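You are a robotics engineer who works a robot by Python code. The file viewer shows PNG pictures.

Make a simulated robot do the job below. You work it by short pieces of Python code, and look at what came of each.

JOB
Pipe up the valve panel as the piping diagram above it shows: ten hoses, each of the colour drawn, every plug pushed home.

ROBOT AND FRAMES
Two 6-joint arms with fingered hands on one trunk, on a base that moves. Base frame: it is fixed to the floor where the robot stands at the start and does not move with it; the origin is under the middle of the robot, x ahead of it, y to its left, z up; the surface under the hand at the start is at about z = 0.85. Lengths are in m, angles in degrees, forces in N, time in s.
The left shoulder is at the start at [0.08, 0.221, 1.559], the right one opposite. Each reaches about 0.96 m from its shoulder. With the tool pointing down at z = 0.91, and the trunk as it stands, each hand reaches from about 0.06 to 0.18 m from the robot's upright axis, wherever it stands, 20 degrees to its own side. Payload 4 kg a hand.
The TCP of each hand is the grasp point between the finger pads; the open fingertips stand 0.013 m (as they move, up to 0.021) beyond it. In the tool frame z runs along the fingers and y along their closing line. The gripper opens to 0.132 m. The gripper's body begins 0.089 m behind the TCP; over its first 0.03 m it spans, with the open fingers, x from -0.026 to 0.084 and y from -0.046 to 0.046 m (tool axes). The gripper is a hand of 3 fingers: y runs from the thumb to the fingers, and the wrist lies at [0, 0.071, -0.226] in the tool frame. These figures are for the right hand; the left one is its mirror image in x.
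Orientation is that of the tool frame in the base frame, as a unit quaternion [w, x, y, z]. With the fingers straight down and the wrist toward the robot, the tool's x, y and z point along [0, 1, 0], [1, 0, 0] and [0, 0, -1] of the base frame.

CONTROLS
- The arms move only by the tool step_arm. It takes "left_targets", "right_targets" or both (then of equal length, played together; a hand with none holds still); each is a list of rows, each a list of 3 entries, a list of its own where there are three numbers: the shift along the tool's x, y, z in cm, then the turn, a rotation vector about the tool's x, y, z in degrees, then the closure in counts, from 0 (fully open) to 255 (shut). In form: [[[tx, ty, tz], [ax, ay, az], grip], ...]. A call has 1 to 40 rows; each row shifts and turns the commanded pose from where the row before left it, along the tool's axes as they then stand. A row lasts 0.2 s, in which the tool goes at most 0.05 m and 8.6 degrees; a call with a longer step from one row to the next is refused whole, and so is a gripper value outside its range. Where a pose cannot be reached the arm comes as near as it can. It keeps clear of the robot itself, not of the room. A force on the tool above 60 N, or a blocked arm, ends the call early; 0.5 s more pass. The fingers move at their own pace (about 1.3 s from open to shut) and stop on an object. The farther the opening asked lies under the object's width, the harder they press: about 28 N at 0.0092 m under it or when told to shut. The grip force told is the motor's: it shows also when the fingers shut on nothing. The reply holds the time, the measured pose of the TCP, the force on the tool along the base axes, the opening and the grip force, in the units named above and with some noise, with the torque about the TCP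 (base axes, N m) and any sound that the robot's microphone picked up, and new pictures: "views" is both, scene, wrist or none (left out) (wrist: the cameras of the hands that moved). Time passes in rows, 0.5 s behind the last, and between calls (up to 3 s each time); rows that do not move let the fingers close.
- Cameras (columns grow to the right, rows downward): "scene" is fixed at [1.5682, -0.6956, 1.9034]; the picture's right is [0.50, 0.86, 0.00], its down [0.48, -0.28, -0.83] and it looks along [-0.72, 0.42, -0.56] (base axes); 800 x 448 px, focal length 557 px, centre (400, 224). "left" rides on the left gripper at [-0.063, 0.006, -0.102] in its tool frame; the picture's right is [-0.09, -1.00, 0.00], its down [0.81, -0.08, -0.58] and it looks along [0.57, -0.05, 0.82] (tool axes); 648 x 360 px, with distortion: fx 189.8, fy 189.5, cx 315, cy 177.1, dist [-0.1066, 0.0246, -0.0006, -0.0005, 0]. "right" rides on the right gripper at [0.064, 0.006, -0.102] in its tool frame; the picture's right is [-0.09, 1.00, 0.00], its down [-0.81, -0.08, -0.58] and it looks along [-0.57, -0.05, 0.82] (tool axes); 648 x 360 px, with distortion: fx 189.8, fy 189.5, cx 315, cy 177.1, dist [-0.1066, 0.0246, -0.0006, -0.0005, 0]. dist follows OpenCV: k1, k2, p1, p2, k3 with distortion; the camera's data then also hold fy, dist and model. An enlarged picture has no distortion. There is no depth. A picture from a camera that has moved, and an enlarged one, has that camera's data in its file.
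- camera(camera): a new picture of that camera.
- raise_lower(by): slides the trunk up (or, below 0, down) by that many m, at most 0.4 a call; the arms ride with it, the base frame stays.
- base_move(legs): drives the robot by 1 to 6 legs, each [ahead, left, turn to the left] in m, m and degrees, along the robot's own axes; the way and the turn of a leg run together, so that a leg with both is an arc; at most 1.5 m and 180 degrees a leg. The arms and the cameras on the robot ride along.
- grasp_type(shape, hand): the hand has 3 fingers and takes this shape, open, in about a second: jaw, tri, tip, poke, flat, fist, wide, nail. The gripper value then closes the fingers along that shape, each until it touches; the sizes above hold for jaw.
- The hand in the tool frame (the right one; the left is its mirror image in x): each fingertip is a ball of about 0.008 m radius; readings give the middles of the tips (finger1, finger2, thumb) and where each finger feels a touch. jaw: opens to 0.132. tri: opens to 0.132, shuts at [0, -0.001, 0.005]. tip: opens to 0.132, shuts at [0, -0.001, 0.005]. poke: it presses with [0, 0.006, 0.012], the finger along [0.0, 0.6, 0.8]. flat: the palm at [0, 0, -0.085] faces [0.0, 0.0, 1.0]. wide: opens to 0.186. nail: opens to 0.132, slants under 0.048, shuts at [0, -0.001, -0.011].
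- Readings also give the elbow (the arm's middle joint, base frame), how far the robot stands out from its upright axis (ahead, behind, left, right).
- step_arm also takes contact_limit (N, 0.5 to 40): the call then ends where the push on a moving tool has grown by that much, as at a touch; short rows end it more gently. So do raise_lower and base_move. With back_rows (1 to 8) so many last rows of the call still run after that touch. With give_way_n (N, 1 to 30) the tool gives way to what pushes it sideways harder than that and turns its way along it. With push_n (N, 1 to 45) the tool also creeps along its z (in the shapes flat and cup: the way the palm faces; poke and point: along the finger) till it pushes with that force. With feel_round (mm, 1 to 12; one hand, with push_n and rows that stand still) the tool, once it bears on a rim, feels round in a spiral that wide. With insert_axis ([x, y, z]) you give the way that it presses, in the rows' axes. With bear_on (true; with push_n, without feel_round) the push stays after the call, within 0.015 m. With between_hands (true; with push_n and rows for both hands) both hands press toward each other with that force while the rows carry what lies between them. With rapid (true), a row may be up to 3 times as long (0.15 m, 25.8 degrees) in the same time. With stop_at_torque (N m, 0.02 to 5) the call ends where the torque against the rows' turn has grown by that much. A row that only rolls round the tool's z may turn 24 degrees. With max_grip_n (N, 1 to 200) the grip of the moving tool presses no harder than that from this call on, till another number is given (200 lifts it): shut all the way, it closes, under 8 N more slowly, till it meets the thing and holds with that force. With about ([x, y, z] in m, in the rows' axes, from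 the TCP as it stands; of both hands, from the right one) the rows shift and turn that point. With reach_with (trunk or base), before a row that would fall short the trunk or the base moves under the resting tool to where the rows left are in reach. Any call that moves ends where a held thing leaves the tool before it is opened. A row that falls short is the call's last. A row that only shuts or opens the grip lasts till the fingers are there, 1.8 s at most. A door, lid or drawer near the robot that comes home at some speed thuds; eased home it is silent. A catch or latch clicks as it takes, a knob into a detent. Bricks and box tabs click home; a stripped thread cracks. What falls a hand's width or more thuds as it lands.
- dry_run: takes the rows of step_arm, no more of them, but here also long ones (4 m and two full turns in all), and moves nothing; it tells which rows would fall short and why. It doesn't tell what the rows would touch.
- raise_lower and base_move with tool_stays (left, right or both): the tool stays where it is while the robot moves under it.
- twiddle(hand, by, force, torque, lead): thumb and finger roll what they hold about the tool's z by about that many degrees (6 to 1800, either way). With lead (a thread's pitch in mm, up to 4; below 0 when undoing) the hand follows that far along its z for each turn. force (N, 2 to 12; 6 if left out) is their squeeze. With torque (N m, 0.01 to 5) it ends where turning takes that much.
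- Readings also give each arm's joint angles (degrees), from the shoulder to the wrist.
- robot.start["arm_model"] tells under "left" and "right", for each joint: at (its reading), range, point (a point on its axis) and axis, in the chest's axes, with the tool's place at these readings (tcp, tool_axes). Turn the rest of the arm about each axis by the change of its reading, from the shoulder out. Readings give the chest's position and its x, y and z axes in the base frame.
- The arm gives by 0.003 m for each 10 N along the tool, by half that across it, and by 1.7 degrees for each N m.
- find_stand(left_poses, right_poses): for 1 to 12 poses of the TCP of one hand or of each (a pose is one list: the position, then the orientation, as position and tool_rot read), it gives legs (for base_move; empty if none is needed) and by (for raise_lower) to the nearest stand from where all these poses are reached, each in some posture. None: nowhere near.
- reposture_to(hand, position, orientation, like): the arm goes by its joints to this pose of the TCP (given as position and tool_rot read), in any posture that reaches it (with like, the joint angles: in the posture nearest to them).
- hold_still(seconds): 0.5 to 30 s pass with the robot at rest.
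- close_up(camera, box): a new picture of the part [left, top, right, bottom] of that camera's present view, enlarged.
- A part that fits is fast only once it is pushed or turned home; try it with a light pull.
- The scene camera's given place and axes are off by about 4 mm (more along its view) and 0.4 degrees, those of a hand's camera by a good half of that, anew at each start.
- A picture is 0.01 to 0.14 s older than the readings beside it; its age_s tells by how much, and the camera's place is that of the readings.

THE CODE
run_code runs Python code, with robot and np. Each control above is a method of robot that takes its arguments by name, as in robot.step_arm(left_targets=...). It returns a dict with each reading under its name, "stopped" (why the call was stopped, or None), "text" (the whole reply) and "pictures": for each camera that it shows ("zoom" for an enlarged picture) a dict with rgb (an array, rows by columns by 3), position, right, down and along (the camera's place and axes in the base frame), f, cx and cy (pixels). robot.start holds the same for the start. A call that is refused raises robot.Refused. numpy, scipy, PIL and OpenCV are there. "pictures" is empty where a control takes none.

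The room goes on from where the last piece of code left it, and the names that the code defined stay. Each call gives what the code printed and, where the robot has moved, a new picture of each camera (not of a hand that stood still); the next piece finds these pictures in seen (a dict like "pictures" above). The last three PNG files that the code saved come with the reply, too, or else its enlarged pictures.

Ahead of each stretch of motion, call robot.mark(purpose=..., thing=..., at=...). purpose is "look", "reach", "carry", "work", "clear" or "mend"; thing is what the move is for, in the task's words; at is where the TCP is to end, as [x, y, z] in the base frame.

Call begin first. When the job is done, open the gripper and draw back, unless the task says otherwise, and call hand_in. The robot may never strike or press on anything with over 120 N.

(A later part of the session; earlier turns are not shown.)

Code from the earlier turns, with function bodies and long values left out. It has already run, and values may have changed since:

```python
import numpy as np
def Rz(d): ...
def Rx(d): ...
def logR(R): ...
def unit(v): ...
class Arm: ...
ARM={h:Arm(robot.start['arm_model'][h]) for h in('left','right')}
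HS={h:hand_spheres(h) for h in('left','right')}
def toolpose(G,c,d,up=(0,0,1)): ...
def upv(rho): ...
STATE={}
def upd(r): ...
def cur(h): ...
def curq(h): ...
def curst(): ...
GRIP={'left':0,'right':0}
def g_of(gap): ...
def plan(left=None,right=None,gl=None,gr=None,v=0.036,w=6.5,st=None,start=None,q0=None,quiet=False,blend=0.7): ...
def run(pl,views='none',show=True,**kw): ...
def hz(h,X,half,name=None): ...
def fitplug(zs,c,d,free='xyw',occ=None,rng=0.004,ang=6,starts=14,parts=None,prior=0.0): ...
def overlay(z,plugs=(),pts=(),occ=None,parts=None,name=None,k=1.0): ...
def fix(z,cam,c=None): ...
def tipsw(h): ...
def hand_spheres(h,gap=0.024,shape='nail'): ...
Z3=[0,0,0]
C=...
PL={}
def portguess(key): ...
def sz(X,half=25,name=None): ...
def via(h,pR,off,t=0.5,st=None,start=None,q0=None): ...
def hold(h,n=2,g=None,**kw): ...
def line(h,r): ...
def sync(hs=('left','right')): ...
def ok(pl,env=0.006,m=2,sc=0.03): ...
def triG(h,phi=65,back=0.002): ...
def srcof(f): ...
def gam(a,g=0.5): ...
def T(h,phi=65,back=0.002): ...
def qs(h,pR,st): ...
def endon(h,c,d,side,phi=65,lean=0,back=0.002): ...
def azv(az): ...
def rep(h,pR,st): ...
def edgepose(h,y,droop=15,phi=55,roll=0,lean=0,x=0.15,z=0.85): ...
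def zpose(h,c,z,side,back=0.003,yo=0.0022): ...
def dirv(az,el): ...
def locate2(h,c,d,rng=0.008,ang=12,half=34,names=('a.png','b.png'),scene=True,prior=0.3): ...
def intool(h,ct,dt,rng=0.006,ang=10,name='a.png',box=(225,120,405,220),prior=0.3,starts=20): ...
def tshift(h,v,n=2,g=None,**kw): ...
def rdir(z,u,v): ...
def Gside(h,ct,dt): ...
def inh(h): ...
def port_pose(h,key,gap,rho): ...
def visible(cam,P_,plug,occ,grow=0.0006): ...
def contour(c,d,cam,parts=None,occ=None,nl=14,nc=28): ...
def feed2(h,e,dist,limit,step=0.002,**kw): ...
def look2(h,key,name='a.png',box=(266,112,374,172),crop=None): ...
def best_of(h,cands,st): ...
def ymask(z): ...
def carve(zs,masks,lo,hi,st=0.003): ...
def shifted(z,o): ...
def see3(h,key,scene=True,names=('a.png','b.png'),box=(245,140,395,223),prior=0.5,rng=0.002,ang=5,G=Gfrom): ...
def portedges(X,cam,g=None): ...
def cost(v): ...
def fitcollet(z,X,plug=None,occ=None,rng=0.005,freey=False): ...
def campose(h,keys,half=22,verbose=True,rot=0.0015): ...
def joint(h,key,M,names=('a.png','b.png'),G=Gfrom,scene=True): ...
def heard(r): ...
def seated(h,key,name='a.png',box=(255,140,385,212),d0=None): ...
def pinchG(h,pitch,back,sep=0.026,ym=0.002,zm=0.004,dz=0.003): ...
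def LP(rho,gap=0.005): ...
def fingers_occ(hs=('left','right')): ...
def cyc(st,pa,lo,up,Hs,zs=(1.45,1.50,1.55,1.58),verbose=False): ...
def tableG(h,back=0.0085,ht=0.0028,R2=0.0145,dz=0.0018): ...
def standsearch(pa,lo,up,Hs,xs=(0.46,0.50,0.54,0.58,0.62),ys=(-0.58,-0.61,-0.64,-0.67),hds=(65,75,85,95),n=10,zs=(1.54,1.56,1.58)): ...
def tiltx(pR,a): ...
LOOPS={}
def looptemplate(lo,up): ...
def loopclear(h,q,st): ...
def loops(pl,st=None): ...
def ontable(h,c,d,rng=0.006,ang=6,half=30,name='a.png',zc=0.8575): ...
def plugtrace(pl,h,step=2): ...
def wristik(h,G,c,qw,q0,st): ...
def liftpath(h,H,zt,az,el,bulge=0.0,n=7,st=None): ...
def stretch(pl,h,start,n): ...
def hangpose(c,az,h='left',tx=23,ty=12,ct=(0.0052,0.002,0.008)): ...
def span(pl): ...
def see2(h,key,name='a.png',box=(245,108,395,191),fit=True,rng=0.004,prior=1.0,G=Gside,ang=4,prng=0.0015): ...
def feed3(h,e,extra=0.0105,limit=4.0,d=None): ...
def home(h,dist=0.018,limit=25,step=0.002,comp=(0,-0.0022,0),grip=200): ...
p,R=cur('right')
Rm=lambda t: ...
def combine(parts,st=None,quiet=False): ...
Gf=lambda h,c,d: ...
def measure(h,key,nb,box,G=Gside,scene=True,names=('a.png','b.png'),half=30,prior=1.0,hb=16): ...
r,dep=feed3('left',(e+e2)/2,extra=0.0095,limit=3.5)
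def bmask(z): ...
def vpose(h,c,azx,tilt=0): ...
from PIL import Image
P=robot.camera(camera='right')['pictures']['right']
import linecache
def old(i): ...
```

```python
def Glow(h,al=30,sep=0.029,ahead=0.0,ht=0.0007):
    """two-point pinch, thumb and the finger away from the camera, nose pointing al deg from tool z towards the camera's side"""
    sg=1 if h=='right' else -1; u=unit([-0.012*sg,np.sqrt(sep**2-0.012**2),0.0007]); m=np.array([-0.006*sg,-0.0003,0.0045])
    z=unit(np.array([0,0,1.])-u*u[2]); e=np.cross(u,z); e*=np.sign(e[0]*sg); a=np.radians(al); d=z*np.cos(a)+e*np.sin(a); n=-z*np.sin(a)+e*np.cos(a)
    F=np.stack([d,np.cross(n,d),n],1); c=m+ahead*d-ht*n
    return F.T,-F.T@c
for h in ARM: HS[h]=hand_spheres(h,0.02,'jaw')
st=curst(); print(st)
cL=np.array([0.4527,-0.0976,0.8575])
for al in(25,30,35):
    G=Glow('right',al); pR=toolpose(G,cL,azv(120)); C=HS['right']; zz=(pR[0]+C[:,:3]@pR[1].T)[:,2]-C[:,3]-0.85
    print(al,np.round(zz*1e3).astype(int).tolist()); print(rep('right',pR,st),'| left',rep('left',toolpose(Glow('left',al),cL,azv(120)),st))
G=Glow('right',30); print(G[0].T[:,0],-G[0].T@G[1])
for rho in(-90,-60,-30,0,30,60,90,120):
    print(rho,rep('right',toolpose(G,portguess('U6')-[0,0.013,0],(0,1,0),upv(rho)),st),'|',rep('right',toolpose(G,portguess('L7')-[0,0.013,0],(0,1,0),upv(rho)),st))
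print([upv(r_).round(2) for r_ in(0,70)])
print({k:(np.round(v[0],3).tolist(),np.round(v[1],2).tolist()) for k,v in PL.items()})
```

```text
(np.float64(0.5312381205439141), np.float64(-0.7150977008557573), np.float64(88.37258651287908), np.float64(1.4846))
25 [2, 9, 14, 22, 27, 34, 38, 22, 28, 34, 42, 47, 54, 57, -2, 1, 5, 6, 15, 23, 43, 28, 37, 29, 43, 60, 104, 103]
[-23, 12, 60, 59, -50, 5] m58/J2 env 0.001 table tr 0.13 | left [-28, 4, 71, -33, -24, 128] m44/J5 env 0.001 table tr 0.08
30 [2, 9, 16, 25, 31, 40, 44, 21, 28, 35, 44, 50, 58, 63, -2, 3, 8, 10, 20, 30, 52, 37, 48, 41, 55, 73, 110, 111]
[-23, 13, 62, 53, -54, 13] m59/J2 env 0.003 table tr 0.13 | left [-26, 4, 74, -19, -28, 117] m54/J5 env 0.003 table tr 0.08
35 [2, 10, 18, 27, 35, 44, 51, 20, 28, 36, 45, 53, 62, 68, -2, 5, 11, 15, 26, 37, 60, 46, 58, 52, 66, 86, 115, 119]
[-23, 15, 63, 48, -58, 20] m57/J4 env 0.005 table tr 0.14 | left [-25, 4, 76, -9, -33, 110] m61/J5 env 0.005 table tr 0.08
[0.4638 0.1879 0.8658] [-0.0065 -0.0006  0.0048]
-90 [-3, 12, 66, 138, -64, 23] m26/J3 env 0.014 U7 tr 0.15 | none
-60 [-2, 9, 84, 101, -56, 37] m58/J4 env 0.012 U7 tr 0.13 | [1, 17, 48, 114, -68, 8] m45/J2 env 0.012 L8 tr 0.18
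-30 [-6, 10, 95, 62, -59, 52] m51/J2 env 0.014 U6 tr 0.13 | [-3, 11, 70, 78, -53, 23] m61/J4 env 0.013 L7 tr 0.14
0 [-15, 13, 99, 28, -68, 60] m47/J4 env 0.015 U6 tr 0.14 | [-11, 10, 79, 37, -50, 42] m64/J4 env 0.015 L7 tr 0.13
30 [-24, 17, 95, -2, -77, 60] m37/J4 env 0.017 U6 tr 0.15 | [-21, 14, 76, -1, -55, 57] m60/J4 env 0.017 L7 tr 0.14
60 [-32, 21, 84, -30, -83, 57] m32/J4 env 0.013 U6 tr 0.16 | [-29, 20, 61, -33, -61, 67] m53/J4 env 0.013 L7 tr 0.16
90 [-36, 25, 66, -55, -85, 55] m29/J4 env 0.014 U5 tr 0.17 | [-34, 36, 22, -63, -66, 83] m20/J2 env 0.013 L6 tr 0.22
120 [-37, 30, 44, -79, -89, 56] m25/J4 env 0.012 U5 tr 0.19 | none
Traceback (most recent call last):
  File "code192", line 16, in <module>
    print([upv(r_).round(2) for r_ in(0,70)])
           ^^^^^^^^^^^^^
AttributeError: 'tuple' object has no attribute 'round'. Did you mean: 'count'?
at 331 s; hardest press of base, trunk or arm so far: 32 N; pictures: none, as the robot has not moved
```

```python
print({k:(np.round(v[0],3).tolist(),np.round(v[1],2).tolist()) for k,v in PL.items()})
GLo={h:Glow(h,28,0.030) for h in ARM}
for zt in(1.485,1.55):
  s=(*st[:3],zt); print('trunk',zt)
  for k in('k3a','k1a','b1a','b1b','b2b','y2a'):
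    if k not in PL: continue
    print(k,' R',rep('right',toolpose(GLo['right'],PL[k][0],PL[k][1]),s),'| L',rep('left',toolpose(GLo['left'],PL[k][0],PL[k][1]),s))
print(np.round(upv(70),2))
for key in('L7','L4','L1'):
  for rho in(0,40,70):
    print(key,rho,'L low',rep('left',toolpose(GLo['left'],portguess(key)-[0,0.013,0],(0,1,0),upv(rho)),st),'| R',rep('right',toolpose(GLo['right'],portguess(key)-[0,0.013,0],(0,1,0),upv(rho)),st))
for key in('U9','U4','U0'):
  for rho in(-30,0,30):
    print(key,rho,'L low',rep('left',toolpose(GLo['left'],portguess(key)-[0,0.013,0],(0,1,0),upv(rho)),st),'| R',rep('right',toolpose(GLo['right'],portguess(key)-[0,0.013,0],(0,1,0),upv(rho)),st))
```

```text
{'b1a': ([0.249, -0.345, 0.858], [-1.0, -0.05, 0.0]), 'b2a': ([0.282, -0.278, 0.858], [-1.0, -0.02, 0.0]), 'b3a': ([0.252, -0.241, 0.858], [-1.0, -0.03, 0.0]), 'k1a': ([0.286, -0.205, 0.858], [-1.0, -0.01, 0.0]), 'k2a': ([0.292, -0.148, 0.858], [-1.0, -0.0, 0.0]), 'k3a': ([0.303, -0.115, 0.858], [-1.0, -0.01, 0.0]), 'y1a': ([0.297, -0.002, 0.858], [-0.99, 0.11, 0.0]), 'b1b': ([0.736, -0.33, 0.858], [1.0, 0.03, 0.0]), 'b2b': ([0.769, -0.281, 0.858], [1.0, -0.01, 0.0]), 'b3b': ([0.739, -0.236, 0.858], [1.0, 0.0, 0.0]), 'k1b': ([0.774, -0.205, 0.858], [1.0, 0.0, 0.0]), 'k2b': ([0.78, -0.149, 0.858], [1.0, 0.01, 0.0]), 'k3b': ([0.79, -0.118, 0.858], [1.0, 0.0, 0.0]), 'y1b': ([0.781, -0.058, 0.858], [0.99, -0.11, 0.0]), 'y2a': ([0.834, -0.279, 0.858], [0.02, -1.0, 0.0])}
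trunk 1.485
k3a  R none | L [-20, 24, 44, -60, -59, -173] m-1/J5 env 0.003 table tr 0.19
k1a  R none | L [-22, 7, 69, -56, -65, -179] m-6/J5 env 0.003 table tr 0.10
b1a  R [-43, 22, 47, 54, -83, -19] m31/J4 env 0.002 table tr 0.14 | L [-27, -14, 91, -56, -71, -176] m-3/J5 env 0.003 table tr 0.05
b1b  R [-41, -6, 84, -55, -76, -173] m0/J5 env 0.003 table tr 0.05 | L [-32, 10, 65, 53, -89, -16] m26/J4 env 0.003 table tr 0.10
b2b  R [-31, -2, 79, -56, -70, -177] m-4/J5 env 0.003 table tr 0.06 | L [-32, 23, 46, 52, -87, -22] m28/J4 env 0.003 table tr 0.17
y2a  R none | L none
trunk 1.55
k3a  R none | L none
k1a  R none | L [-22, 13, 49, -63, -58, -165] m7/J5 env 0.003 table tr 0.13
b1a  R none | L [-27, -10, 75, -60, -65, -165] m6/J5 env 0.003 table tr 0.05
b1b  R [-41, -2, 67, -58, -70, -162] m10/J5 env 0.003 table tr 0.05 | L [-32, 17, 43, 54, -80, -29] m35/J4 env 0.003 table tr 0.14
b2b  R [-31, 3, 62, -60, -64, -165] m6/J5 env 0.003 table tr 0.07 | L none
y2a  R none | L none
[-0.94  0.    0.34]
L7 0 L low [-29, 18, 67, 21, -34, 65] m64/J2 env 0.016 L7 tr 0.15 | R [-12, 10, 79, 39, -48, 40] m67/J4 env 0.016 L7 tr 0.13
L7 40 L low [-21, 16, 58, 105, -34, 8] m56/J2 env 0.015 L6 tr 0.15 | R [-24, 14, 73, -12, -54, 60] m60/J4 env 0.017 L7 tr 0.14
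L7 70 L low [-19, 27, 25, 146, -65, -16] m18/J3 env 0.013 L6 tr 0.21 | R [-31, 22, 55, -42, -61, 69] m53/J2 env 0.013 L7 tr 0.16
L4 0 L low [-14, 9, 79, 35, -44, 47] m67/J2 env 0.016 L4 tr 0.12 | R [-27, 17, 69, 27, -37, 58] m67/J2 env 0.015 L4 tr 0.14
L4 40 L low [-4, 10, 67, 95, -50, 15] m64/J2 env 0.015 L3 tr 0.13 | R [-37, 27, 55, -21, -52, 78] m52/J2 env 0.016 L4 tr 0.17
L4 70 L low [-2, 18, 40, 130, -70, 0] m33/J3 env 0.013 L3 tr 0.18 | R none
L1 0 L low [3, 7, 82, 45, -56, 30] m58/J4 env 0.016 L1 tr 0.12 | R [-40, 31, 47, 14, -25, 75] m44/J2 env 0.015 L1 tr 0.18
L1 40 L low [13, 11, 65, 91, -67, 16] m48/J4 env 0.015 L0 tr 0.16 | R none
L1 70 L low [16, 21, 35, 119, -83, 7] m31/J4 env 0.013 L0 tr 0.22 | R none
U9 -30 L low [-46, 44, 49, -19, -61, 89] m47/J2 env 0.017 U9 tr 0.21 | R [15, 11, 92, 72, -75, 41] m40/J4 env 0.014 U9 tr 0.16
U9 0 L low [-41, 32, 68, 3, -47, 89] m65/J0 env 0.015 U9 tr 0.19 | R [7, 11, 101, 42, -77, 41] m37/J4 env 0.016 U9 tr 0.15
U9 30 L low [-36, 25, 72, 38, -26, 74] m70/J2 env 0.014 U9 tr 0.17 | R [-3, 10, 103, 11, -78, 39] m37/J4 env 0.017 U9 tr 0.14
U4 -30 L low [-23, 15, 97, -3, -75, 61] m40/J4 env 0.017 U4 tr 0.14 | R [-21, 13, 90, 55, -43, 58] m56/J2 env 0.014 U4 tr 0.13
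U4 0 L low [-13, 10, 101, 27, -65, 60] m45/J2 env 0.016 U4 tr 0.13 | R [-28, 17, 91, 18, -58, 70] m55/J2 env 0.015 U4 tr 0.15
U4 30 L low [-5, 7, 97, 62, -55, 52] m49/J2 env 0.014 U4 tr 0.12 | R [-35, 24, 84, -9, -72, 70] m43/J4 env 0.017 U4 tr 0.16
U0 -30 L low [6, 9, 105, 14, -80, 34] m35/J4 env 0.017 U0 tr 0.14 | R [-42, 32, 61, 40, -21, 72] m58/J2 env 0.014 U0 tr 0.18
U0 0 L low [16, 10, 101, 45, -81, 37] m34/J4 env 0.016 U0 tr 0.16 | R [-47, 41, 54, 0, -41, 92] m51/J2 env 0.015 U0 tr 0.20
U0 30 L low [24, 12, 91, 74, -80, 39] m34/J4 env 0.014 U0 tr 0.17 | R none
at 331 s; hardest press of base, trunk or arm so far: 32 N; pictures: none, as the robot has not moved
```

```python
def poly(P,n=40):
    P=np.array(P,float); t=np.linspace(0,len(P)-1,n); return np.stack([np.interp(t,range(len(P)),P[:,i]) for i in range(3)],1)
LOOPS['L8']=poly([(0.587,-0.235,0.859),(0.643,-0.212,0.867),(0.675,-0.15,0.908),(0.668,-0.09,0.93),(0.665,-0.01,0.934)])
zs=fix(sz(cL,14),'scene'); c_,d_,s_=fitplug([zs],cL,azv(120),'xyw',occ=None,rng=0.003,ang=8,starts=20); print(c_,np.degrees(np.arctan2(d_[1],d_[0])),s_); overlay(zs,[(c_,d_)],name='a.png')
cL,dL=c_,d_
sync(); st=curst(); HS['left']=hand_spheres('left',0.011,'jaw'); HS['right']=hand_spheres('right',0.03,'jaw')
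gp=toolpose(GLo['right'],cL,dL); pre=(gp[0]+[0,0,0.03]-0.012*dL,gp[1])
pL,RL_=cur('left'); wl=zpose('left',(0.385,-0.14,1.14),dirv(50,-18),(0,0,1)); print(rep('left',wl,st),curq('left').round())
pl=plan(left=[(pL+[-0.003,-0.035,0.008],RL_,'l'),(*wl,'j')],right=[via('right',pre,(0,-0.01,0.015)),(*pre,'j')],gl=g_of(0.06),gr=g_of(0.024),v=0.036,w=7); loops(pl)
for h in ARM: print([np.round(p_,3).tolist() for p_,_ in pl['poses'][h][::2]],[r_[2] for r_ in pl['rows'][h]])
```

```text
[ 0.4528 -0.0976  0.8575] 119.63358770459624 0.5878436788056889
[20, 2, 111, 81, -104, 33] m10/J4 env 0.144 U2 tr 0.11 [ -15.   44.   62.    0. -107.  -74.]
left 22 rows {'margin': (3.3, 2, 'J4'), 'env': (0.019, 0, 17, 'U5'), 'trunk': 0.109, 'jump': 7} end [  20.    2.  111.   81. -104.   33.]
right 22 rows {'margin': (29.0, 0, 'J4'), 'env': (-0.016, 10, 15, 'table'), 'trunk': 0.049, 'jump': 4} end [-23.   9.  72.  52. -56.  17.]
arm-arm (0.131, 20)
left loops (0.097, 'L9', 0, 42) row 0 [97, 101, 108, 115, 123, 132, 143, 155, 167, 181, 195, 209, 224, 236, 248, 260, 271, 282, 293, 304, 313, 316]
right loops (0.02, 'L8', 0, 0) row 7 [78, 80, 69, 56, 45, 36, 26, 20, 22, 31, 41, 48, 56, 62, 67, 71, 69, 66, 66, 68, 66, 65]
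[[0.586, -0.036, 1.083], [0.577, -0.059, 1.087], [0.561, -0.053, 1.087], [0.541, -0.05, 1.089], [0.518, -0.05, 1.094], [0.494, -0.054, 1.099], [0.468, -0.062, 1.106], [0.443, -0.076, 1.113], [0.419, -0.094, 1.121], [0.399, -0.118, 1.131], [0.384, -0.143, 1.141]] [140, 140, 140, 140, 140, 140, 140, 140, 140, 140, 140, 140, 140, 140, 140, 140, 140, 140, 140, 140, 140, 140]
[[0.664, -0.303, 0.929], [0.639, -0.298, 0.905], [0.609, -0.29, 0.884], [0.579, -0.282, 0.869], [0.549, -0.271, 0.861], [0.522, -0.256, 0.857], [0.497, -0.235, 0.856], [0.478, -0.208, 0.86], [0.465, -0.178, 0.869], [0.458, -0.145, 0.881], [0.458, -0.115, 0.893]] [209, 209, 209, 209, 209, 209, 209, 209, 209, 209, 209, 209, 209, 209, 209, 209, 209, 209, 209, 209, 209, 209]
at 331 s; hardest press of base, trunk or arm so far: 32 N; pictures: a.png
```

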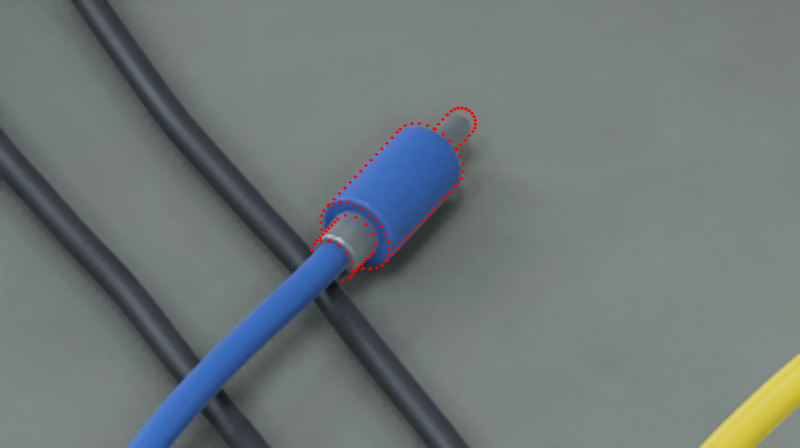

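```python
wl=zpose('left',(0.385,-0.15,1.14),dirv(52,-24),(0,0,1))
pl=plan(left=[(pL+[-0.005,-0.035,0.012],RL_,'l'),(*wl,'l')],right=[(pre[0],pre[1],'l')],gl=g_of(0.06),gr=g_of(0.024),v=0.036,w=8); loops(pl)
for h in ARM: print([np.round(q).astype(int).tolist() for q in pl['QQ'][h][::3]],[r_[2] for r_ in pl['rows'][h]])
```

```text
left 20 rows {'margin': (-10.6, 8, 'J4'), 'env': (0.019, 0, 17, 'U5'), 'trunk': 0.104, 'jump': 7} end [  19.    2.  116.   77. -105.   40.]
right 20 rows {'margin': (28.9, 0, 'J4'), 'env': (0.031, 19, 15, 'table'), 'trunk': 0.048, 'jump': 6} end [-23.   9.  72.  52. -56.  17.]
arm-arm (0.122, 15)
left loops (0.098, 'L9', 0, 42) row 0 [98, 104, 116, 128, 141, 154, 167, 180, 193, 206, 220, 234, 246, 257, 269, 281, 292, 305, 314, 317]
right loops (0.026, 'L8', 14, 0) row 7 [77, 74, 72, 62, 50, 39, 30, 26, 28, 35, 43, 54, 63, 74, 81, 77, 73, 71, 66, 65]
[[-15, 44, 63, 0, -107, -74], [-11, 36, 77, 9, -118, -63], [-5, 30, 84, 26, -124, -43], [2, 24, 92, 43, -125, -20], [8, 17, 99, 59, -122, 2], [14, 9, 107, 71, -115, 22], [19, 2, 115, 77, -106, 39]] [140, 140, 140, 140, 140, 140, 140, 140, 140, 140, 140, 140, 140, 140, 140, 140, 140, 140, 140, 140]
[[-43, -24, 113, -33, -86, 31], [-37, -19, 112, -21, -83, 30], [-33, -14, 108, -8, -79, 29], [-29, -9, 103, 5, -74, 29], [-26, -3, 95, 19, -69, 27], [-23, 2, 85, 34, -62, 24], [-23, 8, 73, 50, -56, 17]] [209, 209, 209, 209, 209, 209, 209, 209, 209, 209, 209, 209, 209, 209, 209, 209, 209, 209, 209, 209]
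at 331 s; hardest press of base, trunk or arm so far: 32 N; pictures: none, as the robot has not moved
```

```python
wl=zpose('left',(0.385,-0.15,1.14),dirv(50,-15),(0,0,1))
pl=plan(left=[(pL+[-0.005,-0.035,0.014],RL_@Rx(3),'l'),via('left',wl,(0,-0.035,0.02),0.5),(*wl,'j')],right=[(pre[0],pre[1],'l')],gl=g_of(0.06),gr=g_of(0.024),v=0.036,w=8); loops(pl)
ok(pl,m=1.5)
n=pl['n']
for i,r_ in enumerate(pl['rows']['left']): r_[2]=255 if i<2 else r_[2]
robot.mark(purpose='mend',thing='fallen plug of the blue hose for OPENER',at=gp[0].tolist())
r=run(pl,show=False); line('right',r); line('left',r); sync()
c2,d2=ontable('right',cL,dL,half=30,name='a.png')
p,R=cur('right'); print(p-pre[0],np.degrees(logR(R@pre[1].T)))
```

```text
left 20 rows {'margin': (1.5, 2, 'J4'), 'env': (0.019, 0, 17, 'U5'), 'trunk': 0.096, 'jump': 7} end [  21.    0.  111.   83. -104.   29.]
right 20 rows {'margin': (28.9, 0, 'J4'), 'env': (0.031, 19, 15, 'table'), 'trunk': 0.048, 'jump': 6} end [-23.   9.  72.  52. -56.  17.]
arm-arm (0.116, 15)
left loops (0.098, 'L9', 0, 42) row 0 [98, 103, 111, 119, 128, 139, 151, 165, 180, 195, 212, 226, 239, 252, 265, 278, 291, 304, 314, 317]
right loops (0.026, 'L8', 14, 0) row 7 [77, 74, 72, 62, 50, 39, 30, 26, 28, 35, 43, 54, 63, 74, 81, 77, 73, 71, 66, 65]
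Traceback (most recent call last):
  File "code196", line 3, in <module>
    ok(pl,m=1.5)
    ~~^^^^^^^^^^
  File "code65", line 5, in ok
    for h in pl['rows']: assert pl['rep'][h]['env'][0]>env and pl['rep'][h]['margin'][0]>m and pl['rep'][h]['jump']<25,pl['rep']
                                ^^^^^^^^^^^^^^^^^^^^^^^^^^^^^^^^^^^^^^^^^^^^^^^^^^^^^^^^^^^^^^^^^^^^^^^^^^^^^^^^^^^^^^
AssertionError: {'left': {'margin': (1.5, 2, 'J4'), 'env': (0.019, 0, 17, 'U5'), 'trunk': 0.096, 'jump': 7}, 'right': {'margin': (28.9, 0, 'J4'), 'env': (0.031, 19, 15, 'table'), 'trunk': 0.048, 'jump': 6}}
at 331 s; hardest press of base, trunk or arm so far: 32 N; pictures: none, as the robot has not moved
```

```python
pl=plan(left=[(pL+[-0.005,-0.035,0.014],RL_@Rx(-2),'l'),via('left',wl,(0,-0.035,0.02),0.5),(*wl,'j')],right=[(pre[0],pre[1],'l')],gl=g_of(0.06),gr=g_of(0.024),v=0.036,w=8); ok(pl,m=1.5)
for i,r_ in enumerate(pl['rows']['left']): r_[2]=255 if i<2 else r_[2]
robot.mark(purpose='mend',thing='fallen plug of the blue hose for OPENER',at=gp[0].tolist())
r=run(pl,show=False); line('right',r); line('left',r); sync()
c2,d2=ontable('right',cL,dL,half=30,name='a.png')
p,R=cur('right'); print(p-pre[0],np.degrees(logR(R@pre[1].T)))
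```

```text
left 20 rows {'margin': (3.0, 2, 'J4'), 'env': (0.018, 0, 17, 'U5'), 'trunk': 0.096, 'jump': 8} end [  21.    0.  111.   83. -104.   29.]
right 20 rows {'margin': (28.9, 0, 'J4'), 'env': (0.031, 19, 15, 'table'), 'trunk': 0.048, 'jump': 6} end [-23.   9.  72.  52. -56.  17.]
arm-arm (0.117, 15)
right t 336.8 F [-0.5, -0.3, 0.0] M [-0.01, -0.04, 0.01] gap 0.0234 grip 0.1 tips [[0.0116, 0.0199, 0.0051], [-0.0119, 0.0201, 0.0062], [-0.0003, -0.0205, 0.0042]] touch None  []
left t 336.8 F [0.2, -0.5, -0.3] M [0.0, 0.02, -0.02] gap 0.0591 grip 0.1 tips [[-0.0124, 0.0369, 0.0063], [0.0123, 0.037, 0.0051], [-0.0001, -0.0396, 0.0043]] touch None  []
plug [ 0.4525 -0.0975  0.8575] [-0.5325  0.8464  0.    ] 0.61 | free z [ 0.4522 -0.0962  0.8554] 0.66
[-0.0005  0.0029 -0.0017] [-0.2104 -0.369   0.0286]
at 337 s; hardest press of base, trunk or arm so far: 32 N; pictures: scene, right, left, a.png
```

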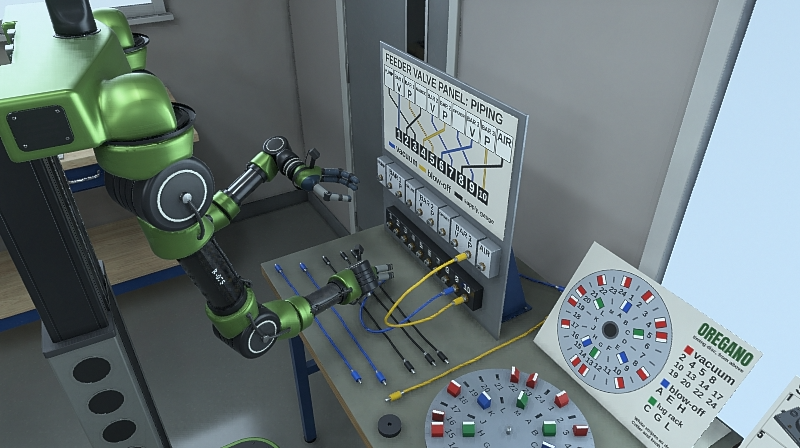

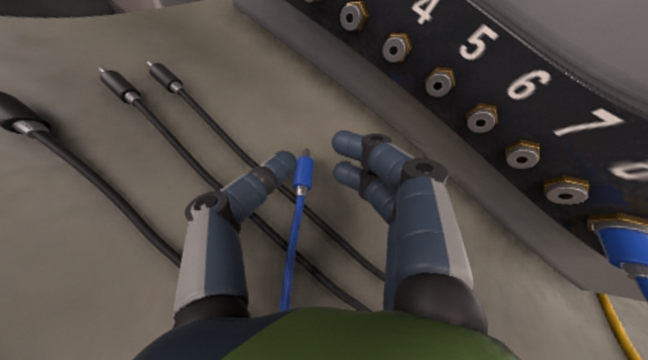

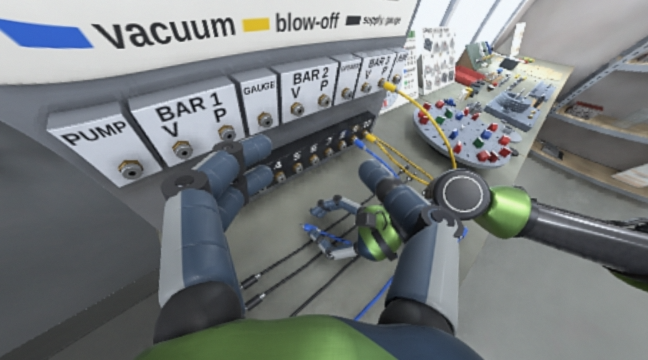

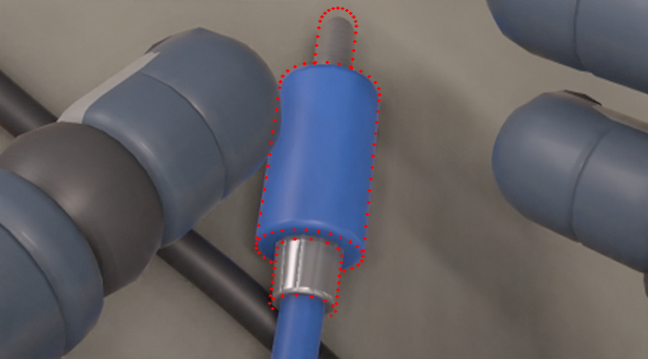

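```python
zq=fix(hz('right',c2,30),'right'); occ=fingers_occ(('right',))
c3,d3,s3=fitplug([zq],c2,d2,'xywp',occ=occ,rng=0.002,ang=6,starts=20); print(c3,d3,s3)
c4,d4,s4=fitplug([zq],c3,d3,'xyzwp',occ=occ,rng=0.002,ang=3,starts=20); print(c4,d4,s4); overlay(zq,[(c4,d4)],occ=occ,name='a.png')
dh=unit([d3[0],d3[1],0]); gp=toolpose(GLo['right'],(c3[0],c3[1],0.8575),dh)
pl=plan(right=[(gp[0]+[0,0,0.012],gp[1],'l'),(gp[0]+[0,0,-0.004],gp[1],'l')],v=0.005,w=2)
r=run(pl,contact_limit=2.0,show=False); line('right',r); sync(('right',)); print(tipsw('right')); p,R=cur('right'); print('tcp off',(p-gp[0])*1e3)
G=GLo['right']; ct0=-G[0].T@G[1]; dt0=G[0].T[:,0]; print(ct0*1e3,dt0)
ct,dt,_=intool('right',R.T@(c3-p),R.T@d3,rng=0.003,ang=5,box=(250,125,390,203),name='b.png')
```

```text
[ 0.4525 -0.0975  0.8575] [-0.5178  0.8515 -0.0831] 0.680233468459849
[ 0.4524 -0.0965  0.8553] [-0.5221  0.8515 -0.048 ] 0.6795240747788467
right 9 rows {'margin': (57.7, 8, 'J2'), 'env': (-0.003, 8, 15, 'table'), 'trunk': 0.112, 'jump': 2} end [-22.  13.  60.  57. -53.   8.]
arm-arm (0.13, 0)
right t 339.1 F [-0.5, -1.2, 2.6] M [-0.05, 0.05, 0.01] gap 0.0227 grip 0.0 tips [[0.0116, 0.0199, 0.0051], [-0.0119, 0.0201, 0.0062], [-0.0006, -0.0209, 0.0042]] touch None stopped in row 9 (right hand): the force on the tool changed by as muc []
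[[ 0.4565 -0.083   0.8847]
 [ 0.4693 -0.086   0.8652]
 [ 0.4351 -0.111   0.8607]]
tcp off [-0.0043 -1.4531  5.3083]
[-6.5634 -0.5543  4.8285] [0.4385 0.1689 0.8827]
right in tool [-11.4  -2.9   9.4] dir [0.385 0.138 0.913] score 0.72
at 339 s; hardest press of base, trunk or arm so far: 32 N; pictures: scene, right, a.png, b.png
```

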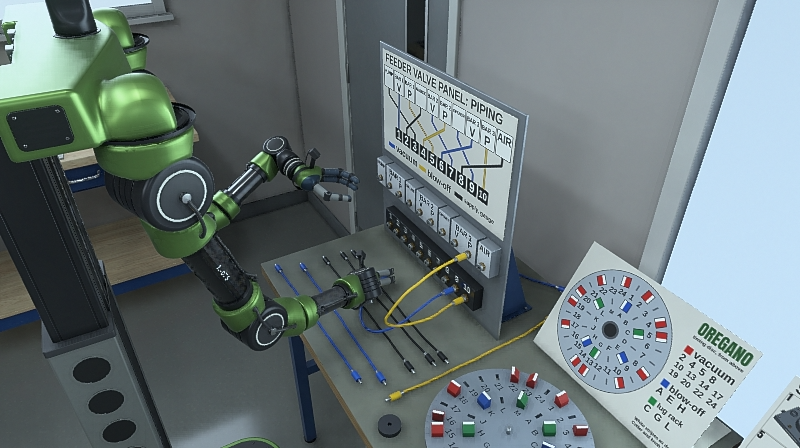

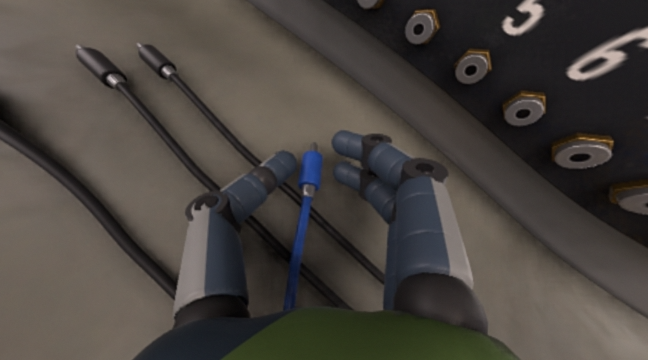

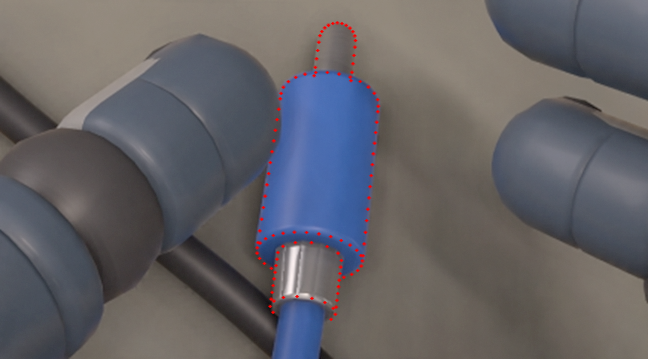

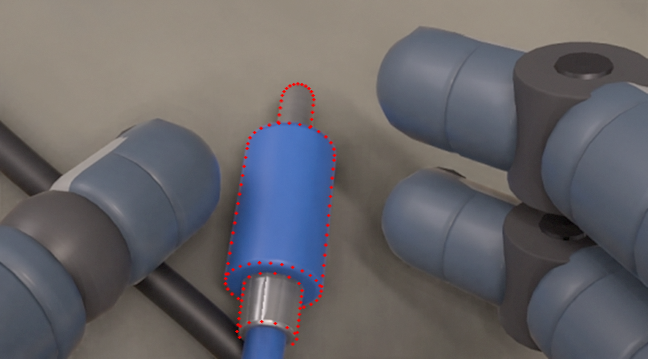

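```python
p,R=cur('right'); dn=(R.T@np.array([0,0,-1.])).tolist()
r=upd(robot.step_arm(right_targets=[[(R.T@(np.array([0,0,-0.1])+0.3*dh)).tolist(),Z3,g_of(0.017)],[Z3,Z3,255]],max_grip_n=5)); GRIP['right']=255; line('right',r); sync(('right',)); print(tipsw('right'))
ct,dt,_=intool('right',ct+[0.001,0.001,-0.003],dt,rng=0.004,ang=8,box=(250,125,390,203),name='b.png')
def pinchrep(h,ct,dt):
    T_=np.array(STATE[h+'_fingertips'])
    for n_,t in zip(('f1','f2','th'),T_):
        e=t-ct; rad=e-dt*(e@dt); print(n_,'axial',round(e@dt*1e3,1),'radial',(rad*1e3).round(1),round(np.linalg.norm(rad)*1e3,1))
pinchrep('right',ct,dt)
```

```text
right t 340.6 F [-0.1, 0.6, 1.3] M [0.0, -0.02, 0.02] gap 0.0024 grip 5.1 tips [[0.0123, 0.0046, 0.0046], [-0.0128, 0.0104, 0.0056], [0.0012, -0.0094, 0.0034]] touch [None, [-0.0113, 0.0047, 0.0069], [-0.0051, -0.0062, 0.0058]]  []
[[ 0.444  -0.0903  0.8802]
 [ 0.4618 -0.0902  0.8615]
 [ 0.441  -0.1017  0.8667]]
right in tool [-9.7 -1.4  6.7] dir [0.458 0.142 0.878] score 0.61
f1 axial 9.1 radial [ 17.9   4.7 -10.1] 21.1
f2 axial -0.7 radial [-2.8 11.9 -0.5] 12.3
th axial 1.0 radial [10.5 -8.1 -4.2] 13.9
at 341 s; hardest press of base, trunk or arm so far: 32 N; pictures: scene, right, b.png
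```

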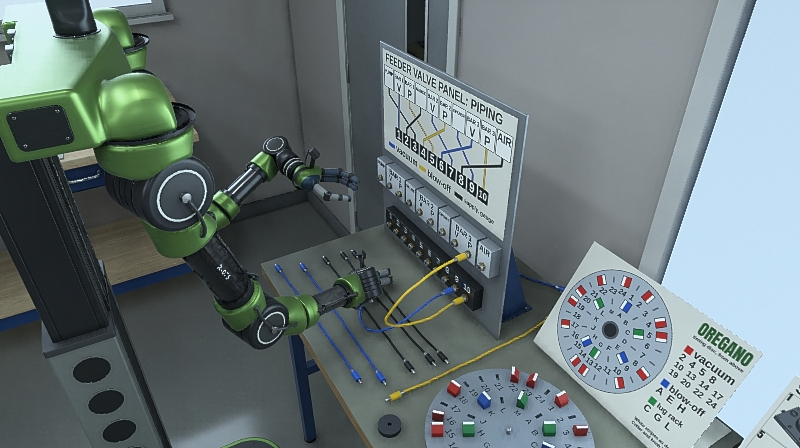

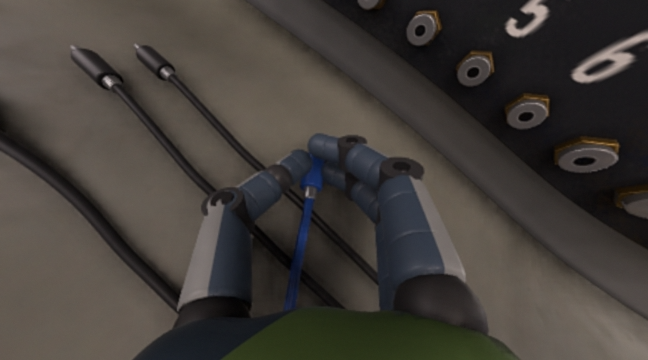

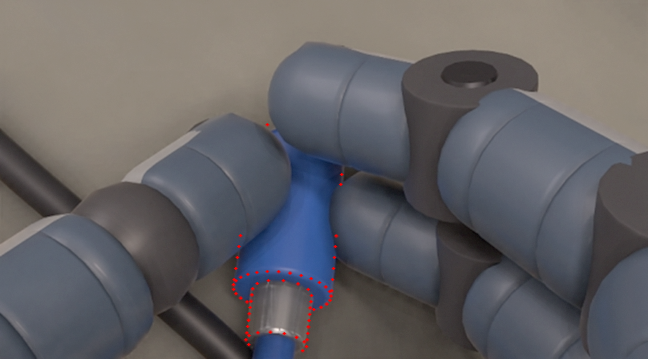

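```python
def Glow(h,al=28,sep=0.027,dx=0.0132,ahead=0.0,ht=0.0007):
    """two-point pinch, thumb and the finger away from the camera, nose pointing al deg from tool z towards the camera's side"""
    sg=1 if h=='right' else -1; u=unit([-dx*sg,np.sqrt(sep**2-dx**2),0.0015]); m=np.array([-0.006*sg,0.0003,0.0046])
    z=unit(np.array([0,0,1.])-u*u[2]); e=np.cross(u,z); e*=np.sign(e[0]*sg); a=np.radians(al); d=z*np.cos(a)+e*np.sin(a); n=-z*np.sin(a)+e*np.cos(a)
    F=np.stack([d,np.cross(n,d),n],1); c=m+ahead*d-ht*n
    return F.T,-F.T@c
p,R=cur('right'); c=p+R@ct; print(c,R@dt)
cN=c+[0.004,0.03,0]; Rn=Rz(-20)@R; pn=cN-Rn@ct
pl=plan(right=[(pn+[0,0,0.0005],Rn,'l')],v=0.008,w=5); 
r=run(pl,show=False); line('right',r); sync(('right',)); print(tipsw('right'))
r=hold('right',2,g_of(0.021)); line('right',r)
p,R=cur('right'); c5,d5=ontable('right',p+R@ct,R@dt,half=30,name='a.png')
```

```text
[ 0.4513 -0.0961  0.8592] [-0.5419  0.8403  0.0142]
right 7 rows {'margin': (57.8, 6, 'J2'), 'env': (0.006, 0, 15, 'table'), 'trunk': 0.126, 'jump': 5} end [-29.  15.  60.  46. -33.  32.]
arm-arm (0.139, 6)
right t 342.7 F [-0.6, 0.5, 0.4] M [0.02, 0.01, 0.02] gap 0.0004 grip 5.0 tips [[0.012, 0.0051, 0.0027], [-0.0128, 0.0104, 0.0056], [0.0012, -0.0094, 0.0034]] touch [None, [-0.0113, 0.0054, 0.0069], [-0.0058, -0.0059, 0.0062]]  []
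[[ 0.4527 -0.059   0.881 ]
 [ 0.4685 -0.0633  0.8615]
 [ 0.4451 -0.0671  0.8667]]
right t 344.1 F [0.09, 0.05, -0.01] M [-0.03, 0.02, 0.02] gap 0.0201 grip 0.1 tips [[0.0122, 0.0176, 0.0048], [-0.0117, 0.0191, 0.0061], [-0.0004, -0.0195, 0.0039]] touch None  []
plug [ 0.4519 -0.0663  0.8575] [-0.3097  0.9508  0.    ] 0.59 | free z [ 0.452  -0.0653  0.8558] 0.63
at 344 s; hardest press of base, trunk or arm so far: 32 N; pictures: scene, right, a.png
```

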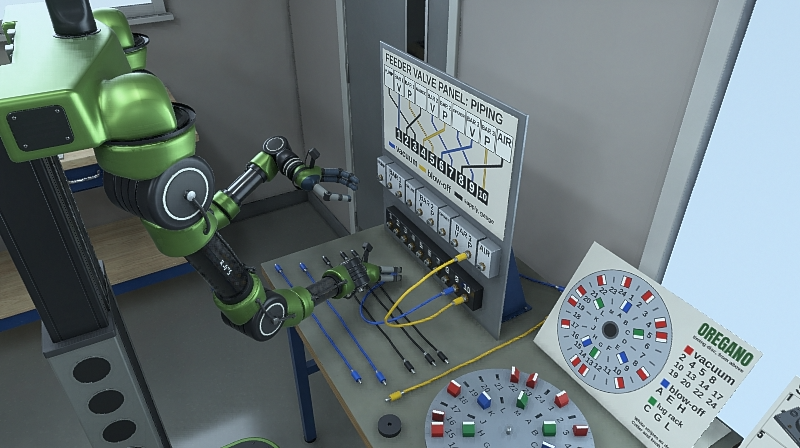

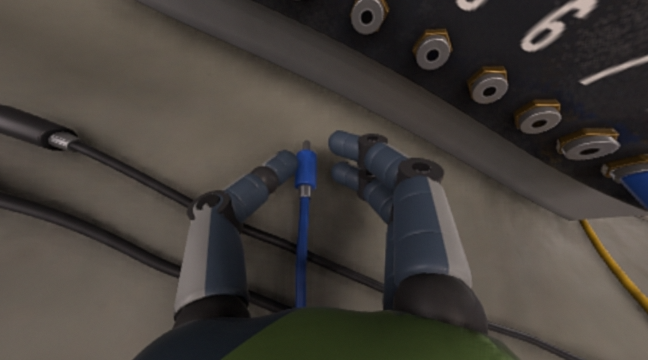

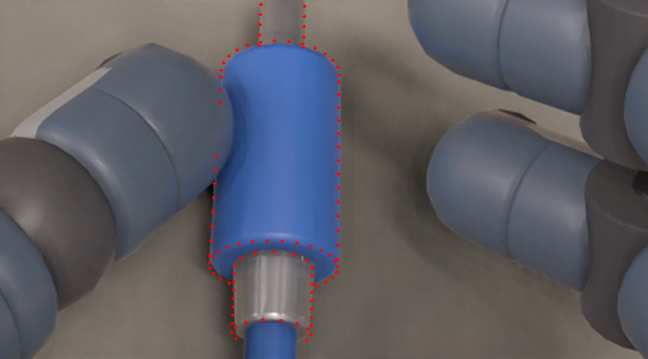

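```python
GLo={h:Glow(h,28,0.0305,0.012) for h in ARM}
gp=toolpose(GLo['right'],c5,d5); p,R=cur('right'); print((gp[0]-p)*1e3)
pl=plan(right=[(np.r_[gp[0][:2],p[2]-0.001],gp[1],'l'),(gp[0]+[0,0,-0.004],gp[1],'l')],gr=g_of(0.0165),v=0.003,w=3)
for i,r_ in enumerate(pl['rows']['right']): r_[2]=g_of(0.021) if i<2 else g_of(0.0165)
r=run(pl,contact_limit=2.5,show=False); line('right',r); sync(('right',)); print(tipsw('right')); p,R=cur('right'); print('tcp off',(p-gp[0])*1e3)
G=GLo['right']; ct0=-G[0].T@G[1]; dt0=G[0].T[:,0]; print(ct0*1e3,dt0)
ct,dt,_=intool('right',ct0,dt0,rng=0.003,ang=5,box=(250,125,390,203),name='b.png'); pinchrep('right',ct,dt); print(p+R@ct,R@dt)
```

```text
[-4.5244 -0.8146 -5.6693]
right 7 rows {'margin': (54.2, 6, 'J2'), 'env': (-0.004, 6, 15, 'table'), 'trunk': 0.13, 'jump': 3} end [-27.  16.  56.  52. -37.  22.]
arm-arm (0.14, 0)
right t 345.9 F [0.3, -1.2, 2.9] M [0.0, 0.0, -0.01] gap 0.0161 grip 0.0 tips [[0.0119, 0.0159, 0.0051], [-0.0118, 0.016, 0.0054], [-0.0003, -0.0157, 0.0042]] touch [None, None, [-0.0051, -0.018, 0.0149]] stopped in row 7 (right hand): the force on the tool changed by as muc []
[[ 0.4546 -0.0528  0.8804]
 [ 0.4668 -0.0598  0.8613]
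 [ 0.4349 -0.0706  0.8594]]
tcp off [-0.9311  0.9771  2.3641]
[-6.5619  0.042   4.9282] [0.4487 0.1448 0.8819]
right in tool [-10.6  -1.7   7.3] dir [0.454 0.143 0.879] score 0.68
f1 axial 10.8 radial [ 17.6  16.1 -11.7] 26.6
f2 axial 0.3 radial [-1.3 17.7 -2.2] 17.9
th axial -0.1 radial [ 10.4 -14.   -3.1] 17.7
[ 0.4511 -0.0653  0.8548] [-0.3104  0.9506  0.0036]
at 346 s; hardest press of base, trunk or arm so far: 32 N; pictures: scene, right, b.png
```

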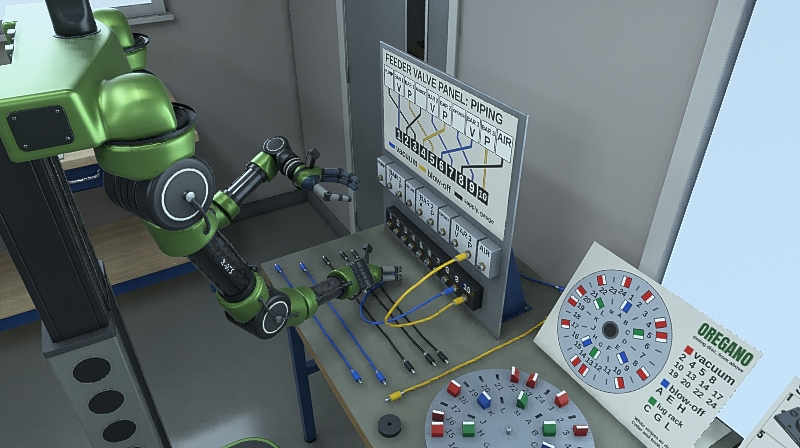

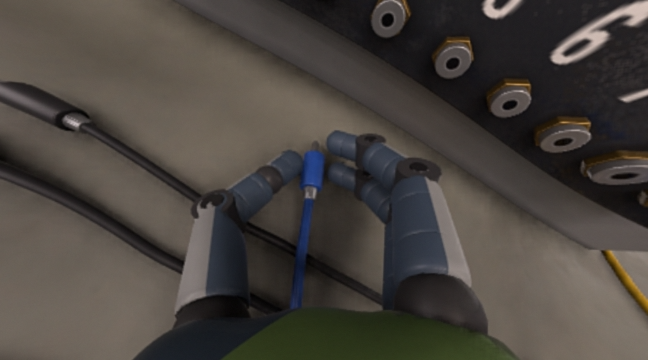

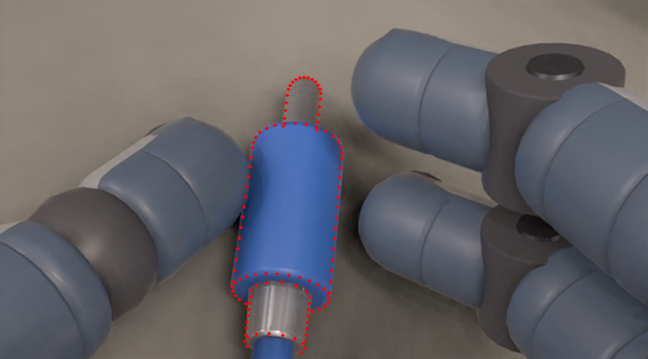

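```python
GLo={h:Glow(h,21,0.0305,0.0108,ht=0.0012) for h in ARM}
p,R=cur('right'); c6=np.array([0.4513,-0.066,0.8575]); gp=toolpose(GLo['right'],c6,d5); print((gp[0]-p)*1e3,np.degrees(logR(R.T@gp[1])))
HS['right']=hand_spheres('right',0.016,'jaw'); C=HS['right']; print(np.round(((gp[0]+C[:,:3]@gp[1].T)[:,2]-C[:,3]-0.85)*1e3).astype(int).tolist(),rep('right',gp,curst()))
pl=plan(right=[(gp[0]+[0,0,0.0015],gp[1],'l'),(gp[0]+[0,0,-0.003],gp[1],'l')],v=0.002,w=2.5)
r=run(pl,contact_limit=4,show=False); line('right',r); sync(('right',)); print(tipsw('right')); p,R=cur('right'); print('tcp off',(p-gp[0])*1e3)
G=GLo['right']; ct0=-G[0].T@G[1]; dt0=G[0].T[:,0]; print(ct0*1e3,dt0)
ct,dt,_=intool('right',ct0,dt0,rng=0.003,ang=5,box=(250,125,390,203),name='b.png'); pinchrep('right',ct,dt); print(p+R@ct,R@dt)
```

```text
[ 0.7908 -1.3763 -1.9829] [-2.4643  6.6257  2.7158]
[1, 6, 11, 18, 22, 28, 31, 22, 27, 32, 38, 43, 49, 52, 0, 2, 5, 6, 12, 19, 35, 22, 29, 19, 33, 48, 101, 97] [-27, 15, 54, 68, -31, 5] m51/J2 env 0.002 table tr 0.13
right 8 rows {'margin': (50.5, 7, 'J2'), 'env': (-0.001, 7, 15, 'table'), 'trunk': 0.133, 'jump': 5} end [-27.  15.  53.  69. -31.   4.]
arm-arm (0.143, 0)
right t 348.0 F [-0.7, -0.4, 2.2] M [-0.1, 0.06, -0.04] gap 0.0161 grip 0.2 tips [[0.0119, 0.0159, 0.0051], [-0.0118, 0.016, 0.0054], [0.0001, -0.0188, 0.0058]] touch [None, None, [-0.0052, -0.018, 0.0119]] stopped in row 8 (right hand): the force on the tool changed by as muc []
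[[ 0.4568 -0.0554  0.8799]
 [ 0.4674 -0.0605  0.8594]
 [ 0.4321 -0.0705  0.8574]]
tcp off [0.2189 0.2549 0.5282]
[-7.0402 -0.1165  5.0295] [0.3514 0.084  0.9325]
right in tool [-8.6 -3.2  6.6] dir [0.352 0.064 0.934] score 0.69
f1 axial 7.0 radial [18.  18.7 -8.1] 27.2
f2 axial -1.1 radial [-2.8 19.3 -0.3] 19.5
th axial 1.3 radial [  8.2 -15.7  -2. ] 17.8
[ 0.4492 -0.0658  0.855 ] [-0.3313  0.9435 -0.0107]
at 348 s; hardest press of base, trunk or arm so far: 32 N; pictures: scene, right, b.png
```

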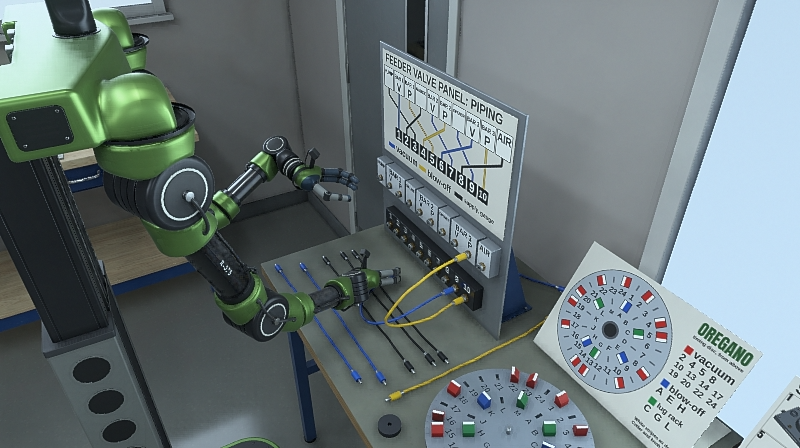

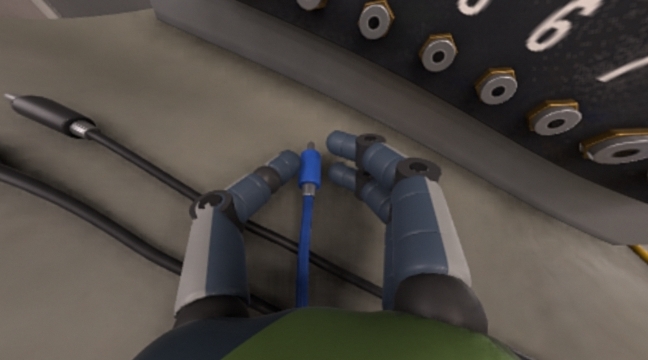

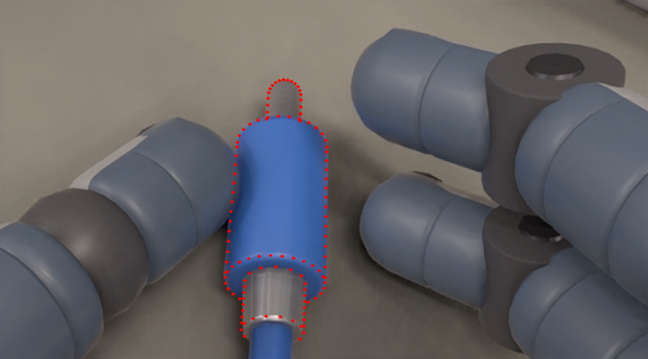

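```python
p,R=cur('right'); GRIP['right']=255
r=upd(robot.step_arm(right_targets=[[(R.T@np.array([-0.1,-0.03,-0.08])).tolist(),Z3,255],[Z3,Z3,255]],max_grip_n=7)); line('right',r); sync(('right',)); print(tipsw('right')); p,R=cur('right')
ct,dt,_=intool('right',ct0,dt0,rng=0.003,ang=6,box=(250,125,390,203),name='b.png'); pinchrep('right',ct,dt); print(p+R@ct,R@dt)
T_=np.array(STATE['right_fingertips']); print('sep',np.linalg.norm(T_[1]-T_[2]))
```

```text
right t 349.4 F [-1.1, 0.2, 2.6] M [-0.11, 0.06, 0.0] gap 0.0035 grip 6.2 tips [[0.0119, 0.0017, 0.006], [-0.0115, 0.0136, 0.0047], [-0.0001, -0.0128, 0.0045]] touch [None, [-0.0097, 0.007, 0.0057], [-0.0047, -0.007, 0.0059]]  []
[[ 0.4432 -0.0615  0.874 ]
 [ 0.4642 -0.0635  0.8583]
 [ 0.4365 -0.071   0.8591]]
right in tool [-6.4  2.   4.4] dir [0.409 0.085 0.909] score 0.6
f1 axial 8.9 radial [14.7 -1.  -6.5] 16.1
f2 axial -0.8 radial [-4.7 11.7  1. ] 12.7
th axial 1.4 radial [  5.8 -14.9  -1.2] 16.0
[ 0.452  -0.067   0.8588] [-0.332   0.9416  0.0561]
sep 0.028756912212544655
at 350 s; hardest press of base, trunk or arm so far: 32 N; pictures: scene, right, b.png
```

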